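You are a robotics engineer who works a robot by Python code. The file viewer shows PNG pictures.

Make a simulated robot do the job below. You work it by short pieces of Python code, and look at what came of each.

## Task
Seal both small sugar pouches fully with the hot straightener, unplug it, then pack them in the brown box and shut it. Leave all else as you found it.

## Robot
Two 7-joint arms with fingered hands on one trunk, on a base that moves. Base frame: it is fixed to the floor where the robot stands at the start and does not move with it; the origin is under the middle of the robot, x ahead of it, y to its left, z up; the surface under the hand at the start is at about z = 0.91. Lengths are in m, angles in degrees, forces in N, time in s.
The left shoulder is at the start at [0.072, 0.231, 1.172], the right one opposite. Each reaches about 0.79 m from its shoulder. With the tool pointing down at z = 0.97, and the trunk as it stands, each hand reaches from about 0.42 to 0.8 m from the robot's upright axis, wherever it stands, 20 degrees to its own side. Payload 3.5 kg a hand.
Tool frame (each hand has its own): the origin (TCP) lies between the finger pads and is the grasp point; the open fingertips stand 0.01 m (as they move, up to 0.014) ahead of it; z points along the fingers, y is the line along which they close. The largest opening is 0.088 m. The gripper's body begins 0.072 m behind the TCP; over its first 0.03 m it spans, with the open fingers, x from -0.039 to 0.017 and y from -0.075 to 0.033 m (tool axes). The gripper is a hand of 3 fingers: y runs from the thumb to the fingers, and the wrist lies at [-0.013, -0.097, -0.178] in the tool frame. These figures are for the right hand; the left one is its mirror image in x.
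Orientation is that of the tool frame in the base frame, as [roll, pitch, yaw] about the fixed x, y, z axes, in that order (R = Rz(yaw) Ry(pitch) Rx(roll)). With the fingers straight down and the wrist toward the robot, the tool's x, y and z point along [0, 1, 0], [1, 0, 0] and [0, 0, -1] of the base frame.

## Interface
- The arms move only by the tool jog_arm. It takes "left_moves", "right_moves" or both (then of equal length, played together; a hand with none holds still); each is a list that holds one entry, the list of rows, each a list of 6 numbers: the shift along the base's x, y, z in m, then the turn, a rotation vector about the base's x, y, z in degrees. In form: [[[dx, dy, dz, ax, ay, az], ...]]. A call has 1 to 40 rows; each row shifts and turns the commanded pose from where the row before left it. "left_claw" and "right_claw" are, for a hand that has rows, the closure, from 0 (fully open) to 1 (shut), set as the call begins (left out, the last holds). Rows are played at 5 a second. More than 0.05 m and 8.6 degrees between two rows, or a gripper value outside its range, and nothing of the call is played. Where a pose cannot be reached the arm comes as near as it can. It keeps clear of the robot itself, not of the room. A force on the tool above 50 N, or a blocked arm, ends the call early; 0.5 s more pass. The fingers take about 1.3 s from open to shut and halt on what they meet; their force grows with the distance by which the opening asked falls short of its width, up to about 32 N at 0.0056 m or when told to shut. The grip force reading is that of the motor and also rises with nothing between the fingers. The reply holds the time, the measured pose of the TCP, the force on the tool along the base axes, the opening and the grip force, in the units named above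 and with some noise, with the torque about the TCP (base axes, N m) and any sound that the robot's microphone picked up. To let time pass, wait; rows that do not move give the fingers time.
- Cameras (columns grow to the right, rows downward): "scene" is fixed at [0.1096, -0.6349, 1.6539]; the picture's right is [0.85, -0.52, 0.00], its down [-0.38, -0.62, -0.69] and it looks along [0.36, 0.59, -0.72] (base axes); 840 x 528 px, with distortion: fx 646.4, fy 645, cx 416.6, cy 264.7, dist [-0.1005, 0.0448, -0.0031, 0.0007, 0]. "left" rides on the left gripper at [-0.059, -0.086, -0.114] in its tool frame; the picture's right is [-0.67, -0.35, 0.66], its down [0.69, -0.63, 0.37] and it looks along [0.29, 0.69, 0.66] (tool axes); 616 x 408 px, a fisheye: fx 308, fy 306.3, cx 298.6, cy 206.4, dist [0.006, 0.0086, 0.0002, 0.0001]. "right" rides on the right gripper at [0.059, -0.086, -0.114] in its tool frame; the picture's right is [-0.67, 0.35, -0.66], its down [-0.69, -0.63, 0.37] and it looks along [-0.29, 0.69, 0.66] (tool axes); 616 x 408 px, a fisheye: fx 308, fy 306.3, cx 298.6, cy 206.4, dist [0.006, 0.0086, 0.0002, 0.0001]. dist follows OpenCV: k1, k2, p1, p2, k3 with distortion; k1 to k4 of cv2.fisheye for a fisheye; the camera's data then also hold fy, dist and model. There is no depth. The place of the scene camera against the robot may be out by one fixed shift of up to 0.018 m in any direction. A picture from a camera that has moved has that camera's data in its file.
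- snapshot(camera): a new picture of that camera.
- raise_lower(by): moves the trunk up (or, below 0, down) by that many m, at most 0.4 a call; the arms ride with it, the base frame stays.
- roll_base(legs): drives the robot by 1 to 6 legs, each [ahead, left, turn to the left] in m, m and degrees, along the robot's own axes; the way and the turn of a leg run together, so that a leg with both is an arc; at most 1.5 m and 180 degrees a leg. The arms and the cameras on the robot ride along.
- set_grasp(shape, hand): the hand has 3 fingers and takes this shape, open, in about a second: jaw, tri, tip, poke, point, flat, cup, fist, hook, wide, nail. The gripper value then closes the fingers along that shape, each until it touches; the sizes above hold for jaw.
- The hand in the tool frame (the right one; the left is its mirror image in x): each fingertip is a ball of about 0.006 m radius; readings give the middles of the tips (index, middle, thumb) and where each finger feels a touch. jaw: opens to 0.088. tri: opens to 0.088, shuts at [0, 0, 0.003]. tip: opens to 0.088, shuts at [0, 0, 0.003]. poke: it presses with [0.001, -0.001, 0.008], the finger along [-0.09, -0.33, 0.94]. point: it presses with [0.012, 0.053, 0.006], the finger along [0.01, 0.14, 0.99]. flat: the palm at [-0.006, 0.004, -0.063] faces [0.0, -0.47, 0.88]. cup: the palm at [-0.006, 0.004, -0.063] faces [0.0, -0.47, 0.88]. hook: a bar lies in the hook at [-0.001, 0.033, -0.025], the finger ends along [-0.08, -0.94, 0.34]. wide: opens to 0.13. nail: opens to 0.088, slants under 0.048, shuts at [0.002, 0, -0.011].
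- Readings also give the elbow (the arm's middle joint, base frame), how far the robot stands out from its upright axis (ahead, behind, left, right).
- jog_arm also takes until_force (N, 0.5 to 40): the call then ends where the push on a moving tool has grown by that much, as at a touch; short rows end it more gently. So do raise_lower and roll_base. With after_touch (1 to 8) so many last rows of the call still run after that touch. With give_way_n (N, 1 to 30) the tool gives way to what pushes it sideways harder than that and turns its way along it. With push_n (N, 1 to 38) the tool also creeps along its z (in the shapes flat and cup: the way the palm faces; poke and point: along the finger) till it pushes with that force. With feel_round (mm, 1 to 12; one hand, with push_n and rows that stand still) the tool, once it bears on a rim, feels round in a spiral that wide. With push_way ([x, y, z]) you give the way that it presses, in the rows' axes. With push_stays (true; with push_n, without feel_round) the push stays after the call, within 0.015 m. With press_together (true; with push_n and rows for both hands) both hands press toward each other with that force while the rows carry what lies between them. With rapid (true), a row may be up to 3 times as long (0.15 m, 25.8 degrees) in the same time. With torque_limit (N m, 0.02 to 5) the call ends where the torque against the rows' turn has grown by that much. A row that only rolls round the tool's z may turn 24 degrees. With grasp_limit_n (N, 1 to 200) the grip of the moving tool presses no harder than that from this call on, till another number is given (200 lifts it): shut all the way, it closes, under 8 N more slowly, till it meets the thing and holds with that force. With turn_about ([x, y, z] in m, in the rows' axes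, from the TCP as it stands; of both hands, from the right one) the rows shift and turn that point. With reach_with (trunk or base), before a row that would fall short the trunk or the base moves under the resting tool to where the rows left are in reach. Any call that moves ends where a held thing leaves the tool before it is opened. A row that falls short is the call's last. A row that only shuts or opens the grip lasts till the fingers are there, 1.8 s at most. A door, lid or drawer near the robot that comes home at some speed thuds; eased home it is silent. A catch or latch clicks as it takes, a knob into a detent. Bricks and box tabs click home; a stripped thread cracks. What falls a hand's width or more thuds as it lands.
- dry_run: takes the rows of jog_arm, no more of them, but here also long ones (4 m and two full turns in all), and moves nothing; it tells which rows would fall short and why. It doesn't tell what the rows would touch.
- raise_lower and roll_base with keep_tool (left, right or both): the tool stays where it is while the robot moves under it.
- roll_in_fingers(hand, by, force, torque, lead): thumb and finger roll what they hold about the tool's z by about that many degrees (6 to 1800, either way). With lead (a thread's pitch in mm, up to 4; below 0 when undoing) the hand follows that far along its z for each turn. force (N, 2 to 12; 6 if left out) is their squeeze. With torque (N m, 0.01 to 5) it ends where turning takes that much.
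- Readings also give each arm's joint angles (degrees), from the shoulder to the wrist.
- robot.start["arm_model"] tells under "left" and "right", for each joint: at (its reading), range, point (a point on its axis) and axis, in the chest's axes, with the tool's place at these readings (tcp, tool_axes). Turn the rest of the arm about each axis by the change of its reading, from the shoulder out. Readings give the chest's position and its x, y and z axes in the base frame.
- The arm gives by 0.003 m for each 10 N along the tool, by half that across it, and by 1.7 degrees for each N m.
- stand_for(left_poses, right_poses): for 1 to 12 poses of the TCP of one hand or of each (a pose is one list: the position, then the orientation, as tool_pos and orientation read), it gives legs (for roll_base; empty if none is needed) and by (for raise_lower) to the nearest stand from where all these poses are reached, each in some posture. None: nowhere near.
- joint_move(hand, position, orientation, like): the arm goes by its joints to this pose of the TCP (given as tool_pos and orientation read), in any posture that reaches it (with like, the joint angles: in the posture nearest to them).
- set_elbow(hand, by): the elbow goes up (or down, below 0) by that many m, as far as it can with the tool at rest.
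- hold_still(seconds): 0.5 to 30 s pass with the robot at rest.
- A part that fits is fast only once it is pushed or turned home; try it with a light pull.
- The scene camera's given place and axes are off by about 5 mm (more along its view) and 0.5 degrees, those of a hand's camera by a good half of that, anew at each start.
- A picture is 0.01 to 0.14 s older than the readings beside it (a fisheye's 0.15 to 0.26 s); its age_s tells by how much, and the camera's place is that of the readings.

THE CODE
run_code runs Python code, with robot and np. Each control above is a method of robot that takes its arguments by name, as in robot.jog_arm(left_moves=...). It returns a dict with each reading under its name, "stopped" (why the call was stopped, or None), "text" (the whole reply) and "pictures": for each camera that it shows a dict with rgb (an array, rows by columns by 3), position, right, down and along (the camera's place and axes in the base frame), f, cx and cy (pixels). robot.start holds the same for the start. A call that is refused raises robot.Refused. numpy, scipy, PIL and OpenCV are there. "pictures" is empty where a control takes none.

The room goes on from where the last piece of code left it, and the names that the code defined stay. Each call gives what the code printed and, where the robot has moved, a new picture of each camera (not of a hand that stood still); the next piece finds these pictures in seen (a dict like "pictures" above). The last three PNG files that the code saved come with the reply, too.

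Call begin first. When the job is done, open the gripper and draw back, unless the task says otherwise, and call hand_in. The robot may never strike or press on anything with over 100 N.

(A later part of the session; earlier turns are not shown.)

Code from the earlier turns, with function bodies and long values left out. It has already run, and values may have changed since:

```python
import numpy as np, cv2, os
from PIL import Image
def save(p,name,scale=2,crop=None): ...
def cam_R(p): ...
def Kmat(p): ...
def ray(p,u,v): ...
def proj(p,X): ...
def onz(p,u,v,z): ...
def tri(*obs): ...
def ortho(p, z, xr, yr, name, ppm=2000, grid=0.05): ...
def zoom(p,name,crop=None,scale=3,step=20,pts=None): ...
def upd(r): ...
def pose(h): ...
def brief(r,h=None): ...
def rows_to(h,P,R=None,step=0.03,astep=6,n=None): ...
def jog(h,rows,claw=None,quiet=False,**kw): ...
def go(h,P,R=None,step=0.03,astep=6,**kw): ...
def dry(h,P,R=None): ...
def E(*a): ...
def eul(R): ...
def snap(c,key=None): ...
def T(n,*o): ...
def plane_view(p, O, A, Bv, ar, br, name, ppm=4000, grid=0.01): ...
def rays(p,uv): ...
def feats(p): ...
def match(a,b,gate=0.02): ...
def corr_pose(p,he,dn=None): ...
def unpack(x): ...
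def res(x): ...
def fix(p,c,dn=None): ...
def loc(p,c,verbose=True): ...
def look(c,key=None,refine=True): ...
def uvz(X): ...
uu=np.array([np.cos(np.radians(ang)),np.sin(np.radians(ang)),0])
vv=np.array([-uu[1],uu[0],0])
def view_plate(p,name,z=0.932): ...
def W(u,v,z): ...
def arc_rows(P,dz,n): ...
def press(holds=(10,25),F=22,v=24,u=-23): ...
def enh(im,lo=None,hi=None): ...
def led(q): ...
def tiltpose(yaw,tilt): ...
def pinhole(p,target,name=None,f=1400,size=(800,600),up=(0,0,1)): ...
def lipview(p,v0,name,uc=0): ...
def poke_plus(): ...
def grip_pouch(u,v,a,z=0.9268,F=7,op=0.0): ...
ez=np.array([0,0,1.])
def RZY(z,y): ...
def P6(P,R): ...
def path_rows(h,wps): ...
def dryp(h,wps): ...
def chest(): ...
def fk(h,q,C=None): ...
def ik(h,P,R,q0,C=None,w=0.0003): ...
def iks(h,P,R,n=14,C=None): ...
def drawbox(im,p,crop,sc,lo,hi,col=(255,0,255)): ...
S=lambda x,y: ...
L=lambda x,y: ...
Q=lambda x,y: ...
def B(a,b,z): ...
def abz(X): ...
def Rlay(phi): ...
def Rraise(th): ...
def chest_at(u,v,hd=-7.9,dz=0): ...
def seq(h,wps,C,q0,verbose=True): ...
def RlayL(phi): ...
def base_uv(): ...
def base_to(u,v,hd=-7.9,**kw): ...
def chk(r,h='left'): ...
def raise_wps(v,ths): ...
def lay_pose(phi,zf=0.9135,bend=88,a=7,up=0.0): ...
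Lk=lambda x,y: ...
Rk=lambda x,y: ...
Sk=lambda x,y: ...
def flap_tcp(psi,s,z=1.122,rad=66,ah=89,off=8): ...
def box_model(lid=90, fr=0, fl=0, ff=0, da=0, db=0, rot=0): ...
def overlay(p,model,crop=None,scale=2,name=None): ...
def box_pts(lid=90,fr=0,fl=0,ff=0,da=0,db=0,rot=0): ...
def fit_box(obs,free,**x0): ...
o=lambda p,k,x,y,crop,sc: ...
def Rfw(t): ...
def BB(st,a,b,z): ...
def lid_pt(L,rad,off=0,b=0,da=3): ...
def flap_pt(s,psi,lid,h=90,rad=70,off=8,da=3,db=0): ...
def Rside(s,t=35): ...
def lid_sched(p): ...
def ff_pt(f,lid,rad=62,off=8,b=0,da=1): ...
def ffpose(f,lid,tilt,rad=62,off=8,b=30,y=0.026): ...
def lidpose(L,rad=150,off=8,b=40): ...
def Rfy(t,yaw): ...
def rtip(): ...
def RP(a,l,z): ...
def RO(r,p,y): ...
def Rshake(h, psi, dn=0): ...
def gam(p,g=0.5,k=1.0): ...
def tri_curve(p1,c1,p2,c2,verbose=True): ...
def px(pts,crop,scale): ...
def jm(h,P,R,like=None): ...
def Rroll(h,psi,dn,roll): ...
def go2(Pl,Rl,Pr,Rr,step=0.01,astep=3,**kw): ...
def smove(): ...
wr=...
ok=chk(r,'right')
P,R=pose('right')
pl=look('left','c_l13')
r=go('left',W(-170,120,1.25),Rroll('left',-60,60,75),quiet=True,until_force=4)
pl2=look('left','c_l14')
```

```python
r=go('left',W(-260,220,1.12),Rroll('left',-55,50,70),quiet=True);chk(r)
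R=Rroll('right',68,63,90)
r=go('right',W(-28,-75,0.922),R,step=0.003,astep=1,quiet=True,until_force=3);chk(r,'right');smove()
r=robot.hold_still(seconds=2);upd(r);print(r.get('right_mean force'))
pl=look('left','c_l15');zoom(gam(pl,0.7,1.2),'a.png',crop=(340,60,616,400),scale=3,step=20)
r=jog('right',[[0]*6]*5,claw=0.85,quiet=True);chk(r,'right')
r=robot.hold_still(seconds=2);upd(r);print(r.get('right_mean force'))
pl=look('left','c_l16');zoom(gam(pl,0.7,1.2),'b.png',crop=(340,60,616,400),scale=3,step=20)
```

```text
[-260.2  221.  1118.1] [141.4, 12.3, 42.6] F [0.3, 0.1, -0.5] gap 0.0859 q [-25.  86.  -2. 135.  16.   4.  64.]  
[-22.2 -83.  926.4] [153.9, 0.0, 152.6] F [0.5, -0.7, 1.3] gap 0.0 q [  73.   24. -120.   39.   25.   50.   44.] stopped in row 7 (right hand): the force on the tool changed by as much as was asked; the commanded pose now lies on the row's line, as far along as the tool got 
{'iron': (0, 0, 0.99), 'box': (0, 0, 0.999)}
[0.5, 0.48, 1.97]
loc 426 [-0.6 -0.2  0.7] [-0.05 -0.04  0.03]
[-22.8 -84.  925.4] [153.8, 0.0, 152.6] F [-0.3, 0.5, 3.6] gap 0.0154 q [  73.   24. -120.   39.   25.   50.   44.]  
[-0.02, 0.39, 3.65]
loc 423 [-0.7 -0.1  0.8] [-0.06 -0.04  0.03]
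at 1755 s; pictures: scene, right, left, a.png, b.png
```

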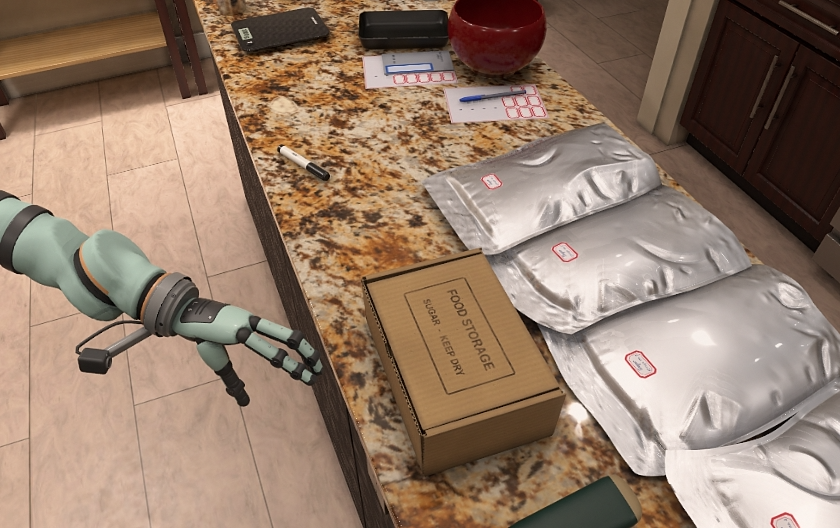

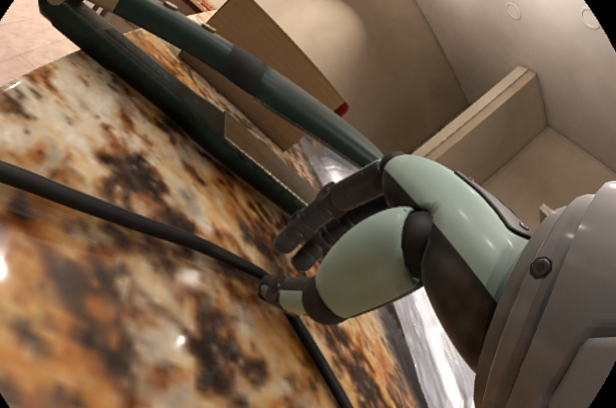

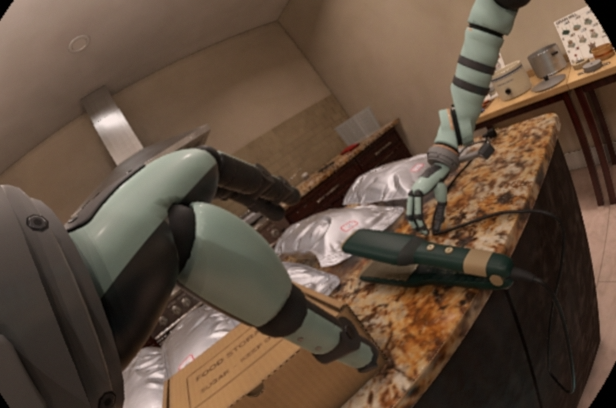

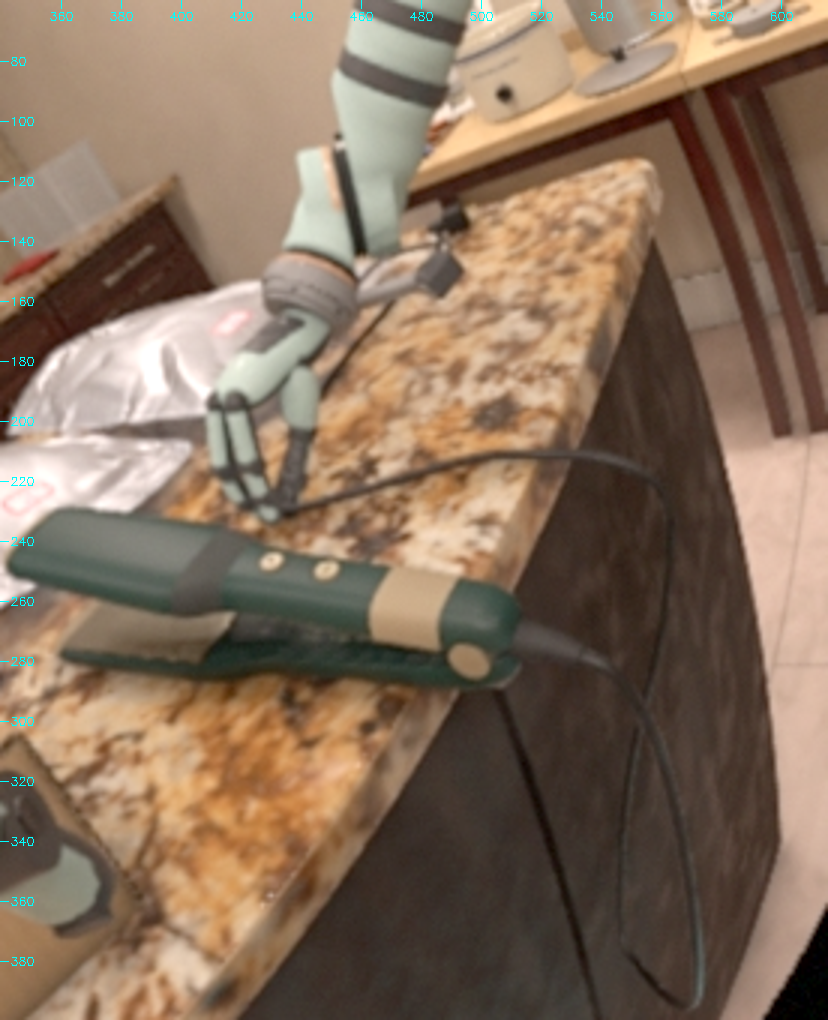

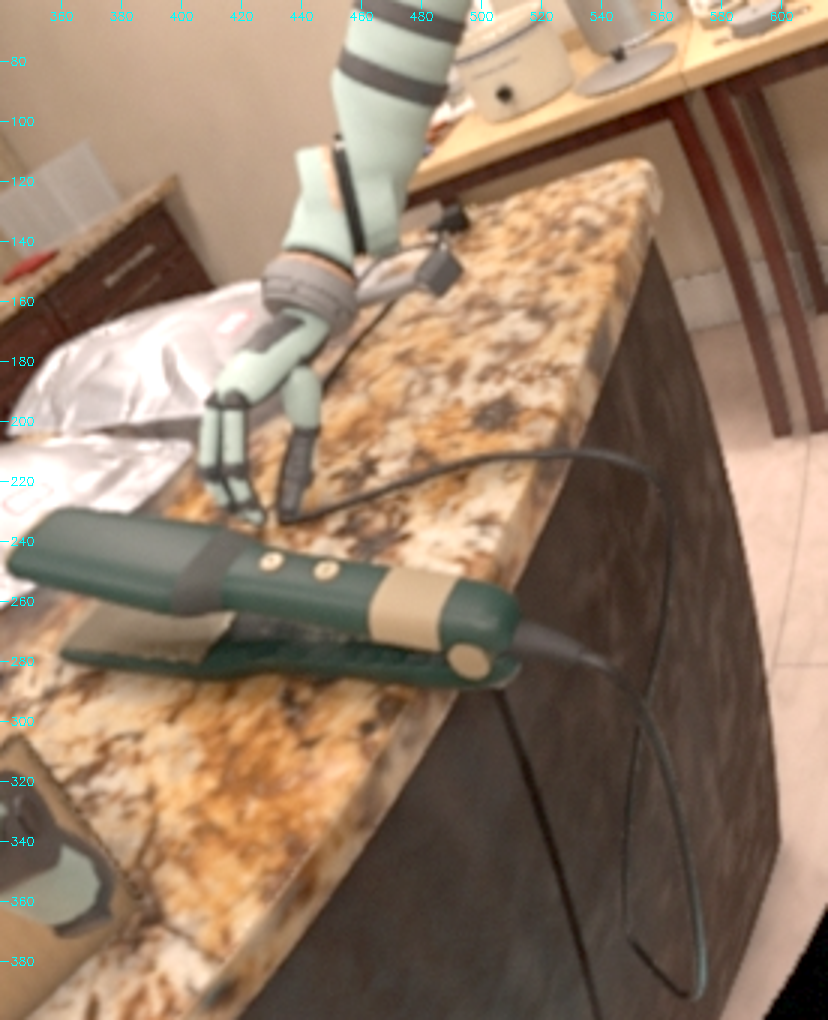

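```python
r=jog('right',[[0,0,0.001,0,0,0]]*3,quiet=True);chk(r,'right')
r=jog('right',[[0,0,0.001,0,0,0]]*4+[[0]*6]*2,claw=0.7,quiet=True);chk(r,'right')
r=robot.hold_still(seconds=1.5);upd(r);print(r.get('right_mean force'))
pl=look('left','c_l16');zoom(gam(pl,0.7,1.2),'a.png',crop=(340,60,616,400),scale=3,step=20)
P,R=pose('right');r=go('right',P+0.06*ez,R,step=0.004,quiet=True);chk(r,'right')
r=robot.hold_still(seconds=3);upd(r);smove()
pl=look('left','c_l17');zoom(gam(pl,0.7,1.2),'b.png',crop=(340,60,616,400),scale=3,step=20)
```

```text
[-22.1 -84.4 927.5] [153.8, 0.0, 152.6] F [0.0, 0.1, 0.2] gap 0.0144 q [  74.   24. -120.   40.   25.   49.   43.]  
[-21.5 -82.9 932.3] [153.8, 0.0, 152.6] F [0.3, -0.1, 0.1] gap 0.0241 q [  74.   25. -120.   41.   25.   48.   44.]  
[0.07, -0.04, -0.02]
loc 419 [-0.8 -0.2  0.7] [-0.06 -0.05  0.05]
[-21.7 -83.9 991.9] [153.8, 0.0, 152.6] F [-0.3, 0.1, 0.3] gap 0.0241 q [  82.   33. -118.   57.   26.   42.   46.]  
{'iron': (0, 0, 0.99), 'box': (0, 0, 0.999)}
loc 447 [-0.7 -0.1  0.7] [-0.06 -0.04  0.02]
at 1765 s; pictures: scene, right, a.png, b.png
```

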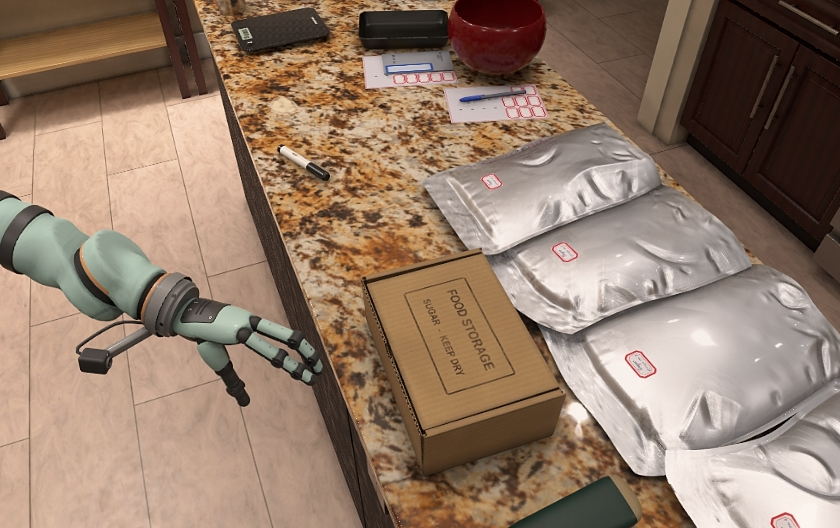

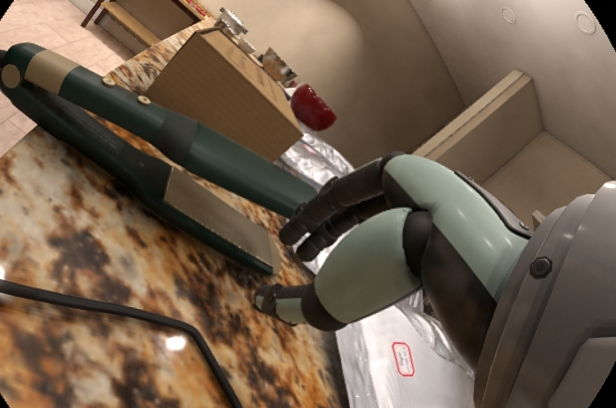

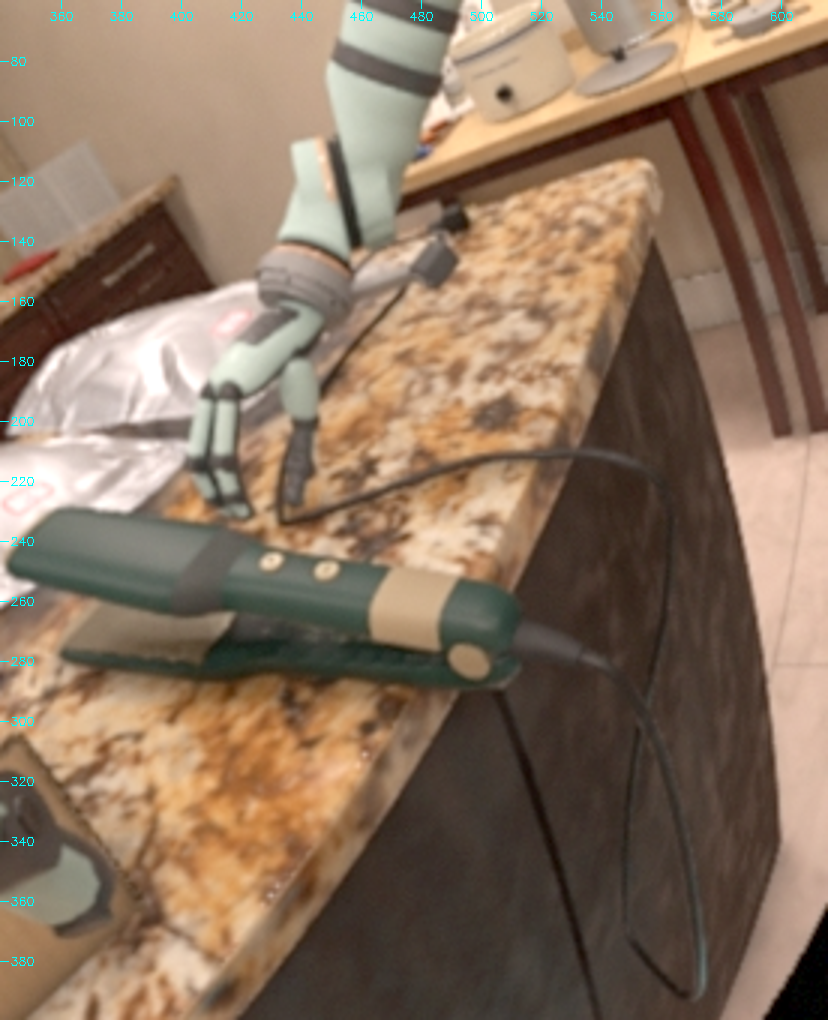

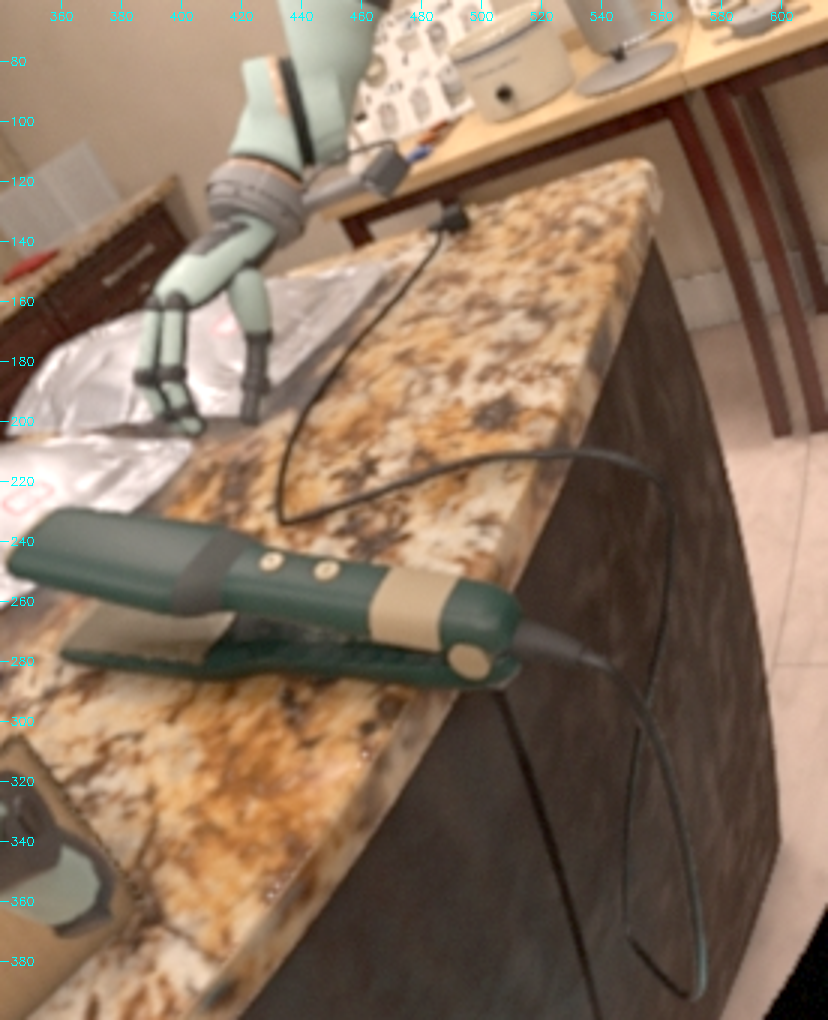

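```python
r=go('right',W(-60,-150,1.12),Rroll('right',50,60,90),step=0.02,claw=0.0,quiet=True);chk(r,'right')
r=go('right',W(-130,-420,1.15),Rroll('right',15,70,90),step=0.025,quiet=True);chk(r,'right')
pa=look('right','z_r1');la=look('left','z_l1')
r=robot.hold_still(seconds=20);upd(r);print([l for l in r['text'].split('\n') if 'heard' in l])
pb=look('right','z_r2');lb=look('left','z_l2');smove()
plane_view(pb,W(0,0,0.913),-vv,uu,(-0.1,0.62),(-0.3,0.2),'a.png',ppm=1500,grid=0.05)
Image.fromarray(np.hstack([zoom(gam(x,0.7,1.2),None,crop=(400,100,600,400),scale=3,step=20) for x in (la,lb)])).save('b.png')
```

```text
[ -59.5 -149.6 1120.9] [149.9, 0.2, 132.1] F [1.2, 1.5, 0.2] gap 0.0819 q [ 77.  66. -90. 102.  48.  -2.  44.]  
[-131. -421. 1148.] [159.9, -0.5, 97.0] F [-0.1, 0.3, -0.8] gap 0.0819 q [ 67. 105. -84. 116.  62. -15.  48.]  
loc 2827 [ 1.  -0.4 -0.1] [-0.04 -0.03 -0.05]
loc 460 [-1.1 -0.5 -0.4] [0.06 0.03 0.09]
[]
loc 2871 [1.3 0.5 0.3] [-0.05 -0.05 -0.02]
loc 473 [-1.4 -0.6 -0.5] [0.07 0.   0.08]
{'iron': (0, 0, 0.99), 'box': (0, 0, 0.999)}
at 1791 s; pictures: scene, right, a.png, b.png
```

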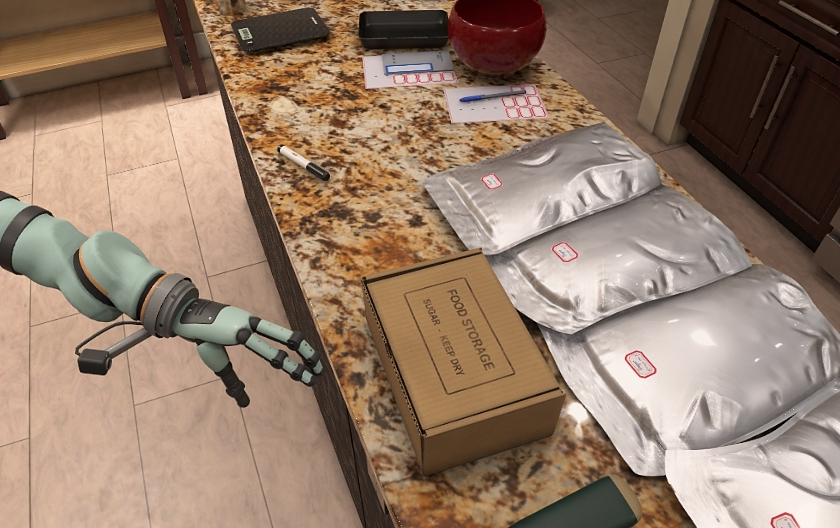

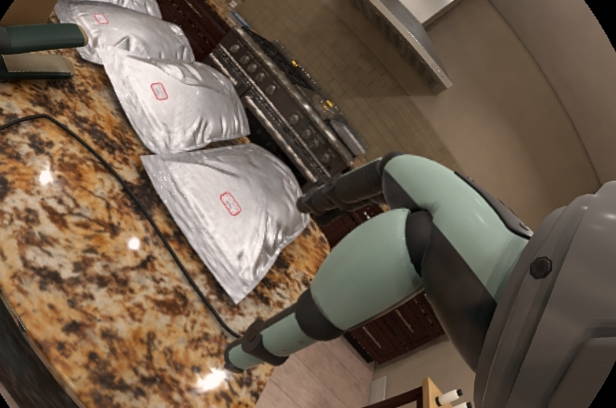

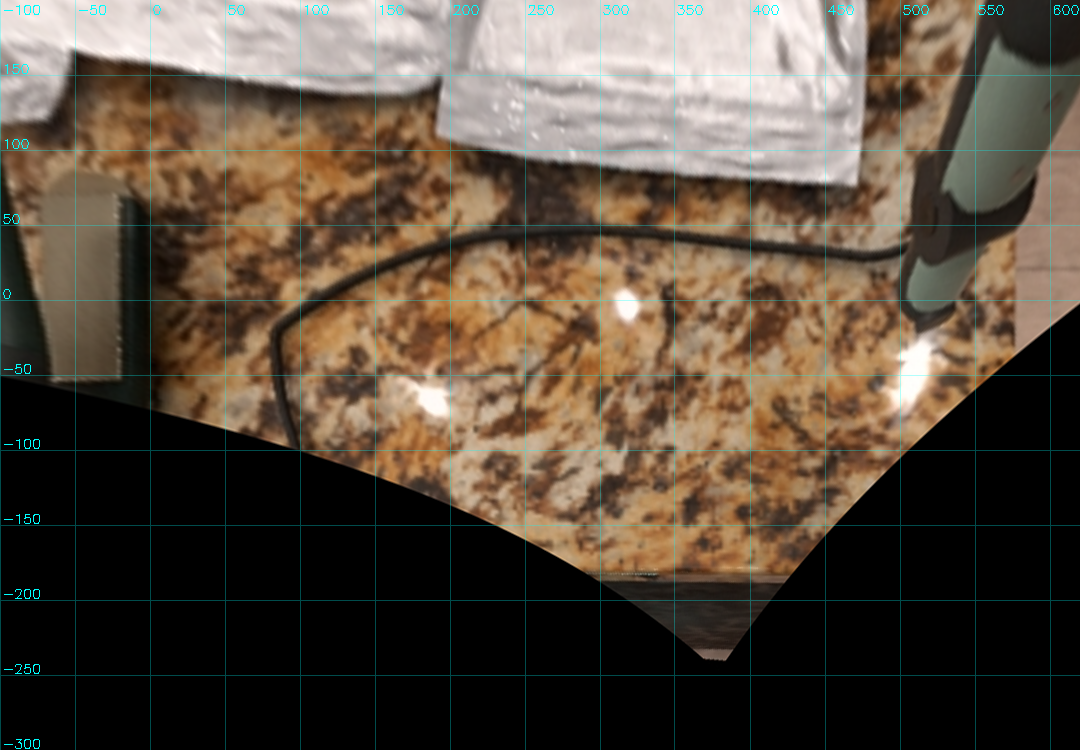

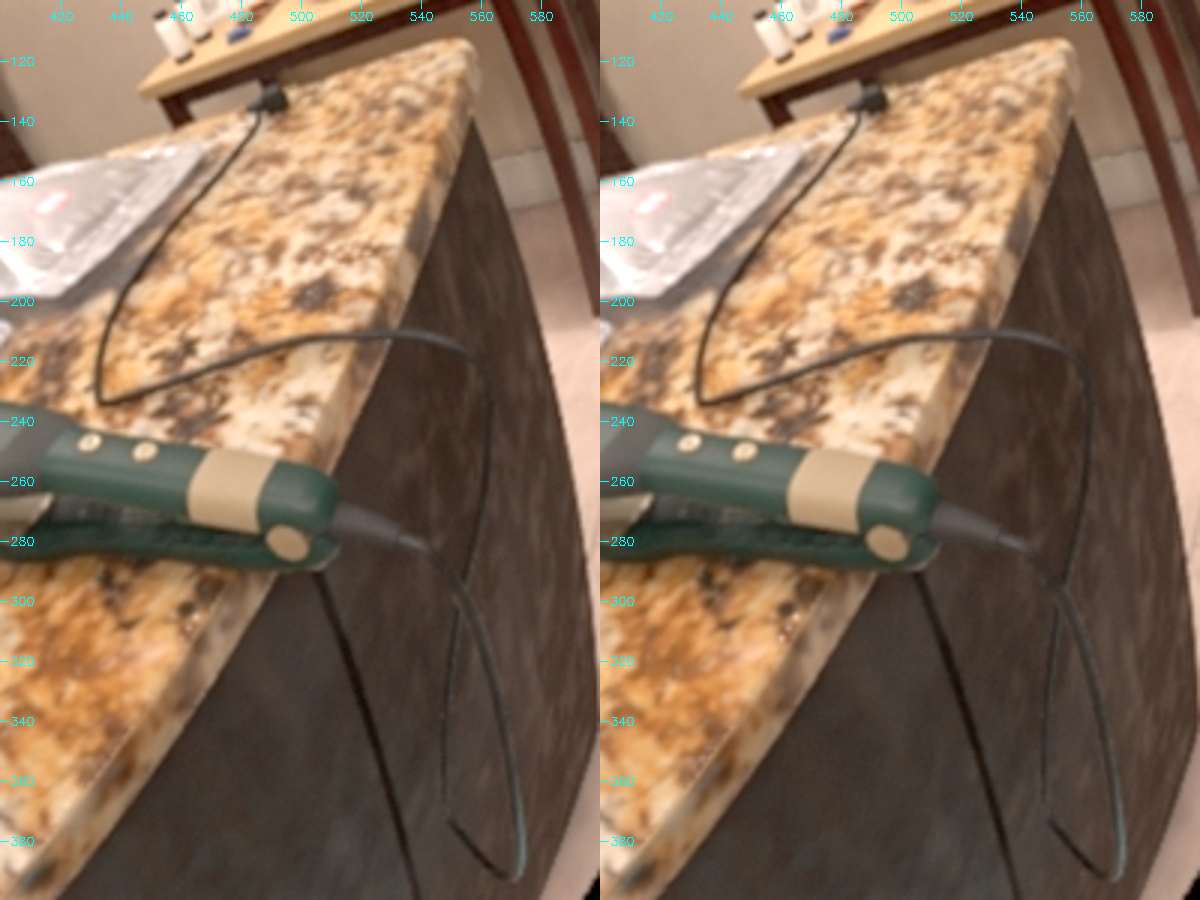

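```python
r=go('right',W(-130,-520,1.15),Rroll('right',-10,75,90),step=0.025,quiet=True);chk(r,'right')
pb=look('right','z_r3');plane_view(pb,W(0,0,0.918),-vv,uu,(0.35,0.65),(-0.1,0.15),'a.png',ppm=2500,grid=0.05)
r=base_to(-850,-20,-7.9);chk(r,'right');chk(r)
ps=look('scene','z_s');smove()
s0=robot.start['pictures']['scene']['rgb']
Image.fromarray(np.vstack([s0,ps['rgb']])).save('b.png')
```

```text
[-128.7 -520.7 1150.5] [165.3, 0.2, 72.2] F [0.6, 0.1, -0.2] gap 0.0819 q [ 65. 106. -81. 110.  62. -33.  68.]  
loc 862 [-0.4  0.8 -0.2] [ 0.1  -0.32  0.53]
base [-850.8  -23.    -7.4] None []
[-383.6 -510.7 1152.7] [165.0, 0.3, 72.1] F [0.6, 0.1, 0.9] gap 0.0819 q [ 65. 106. -80. 110.  61. -34.  70.]  
[-516.3  228.  1120. ] [141.6, 12.2, 42.9] F [0.5, 0.3, 0.6] gap 0.0859 q [-24.  86.  -2. 135.  16.   4.  64.]  
{'iron': (0, 0, 0.99), 'box': (0, 0, 0.999)}
at 1795 s; pictures: scene, right, left, a.png, b.png
```

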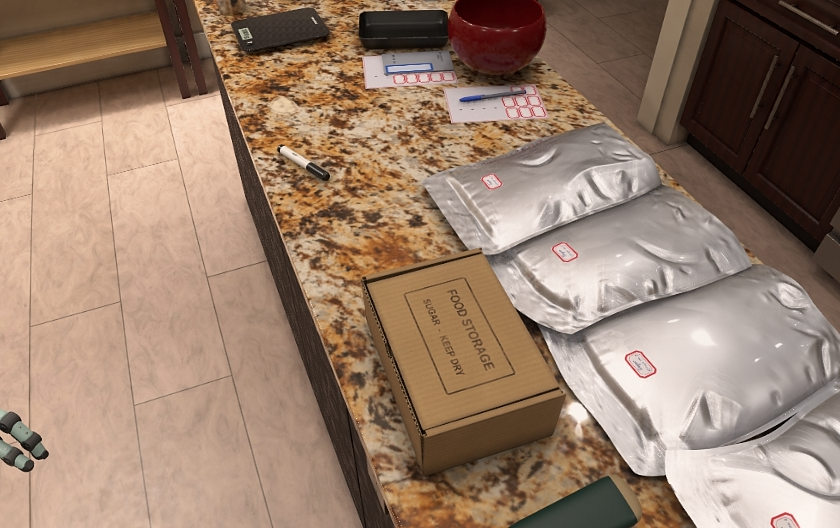

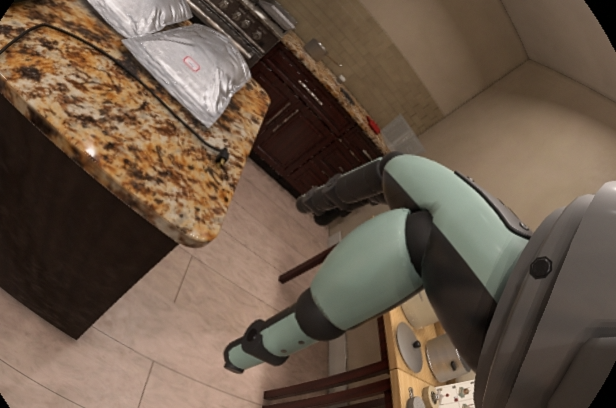

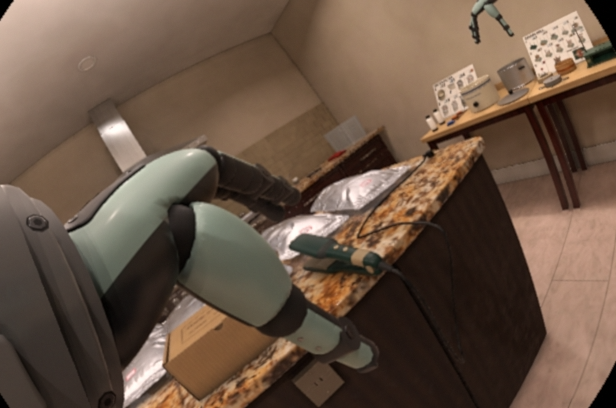

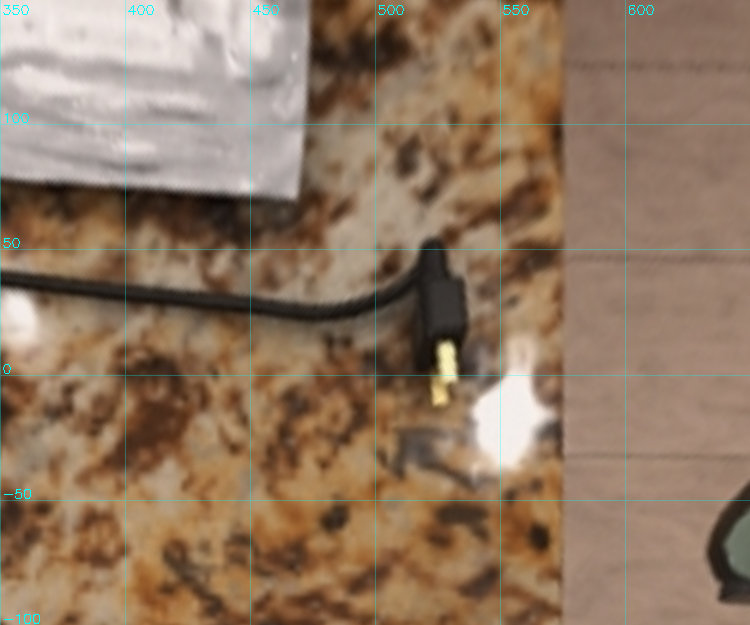

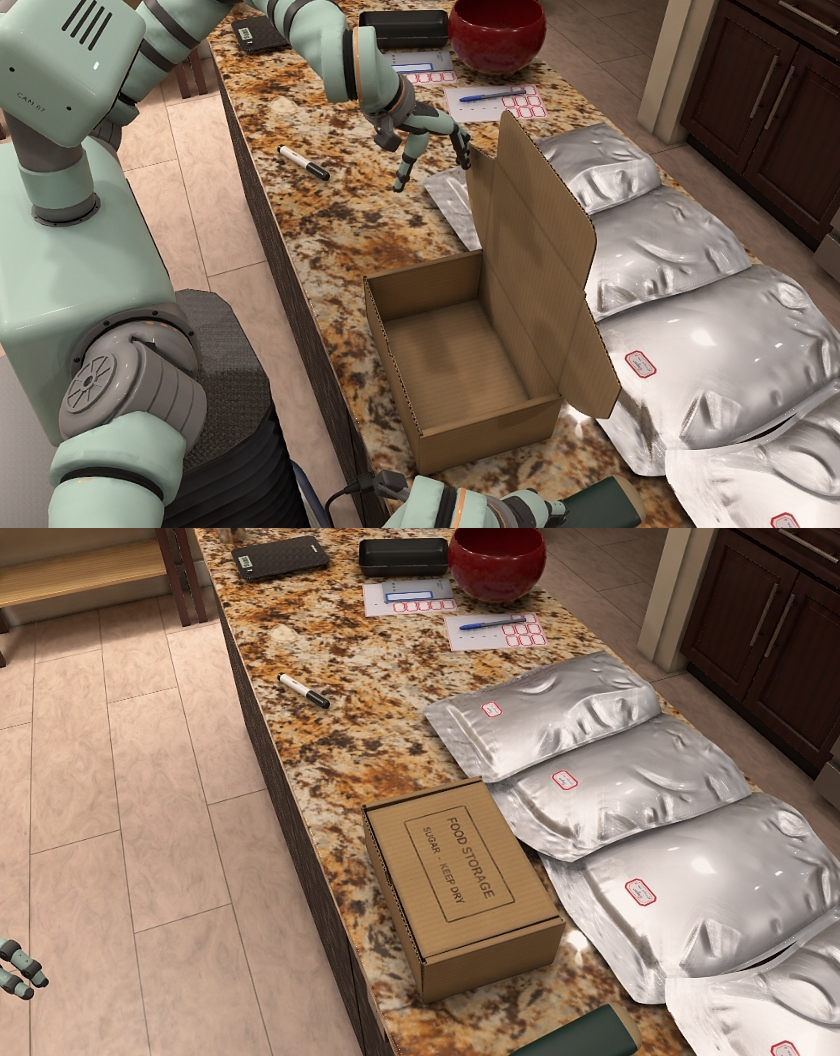

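Request:
hand_in()

```text
Handed in.
```

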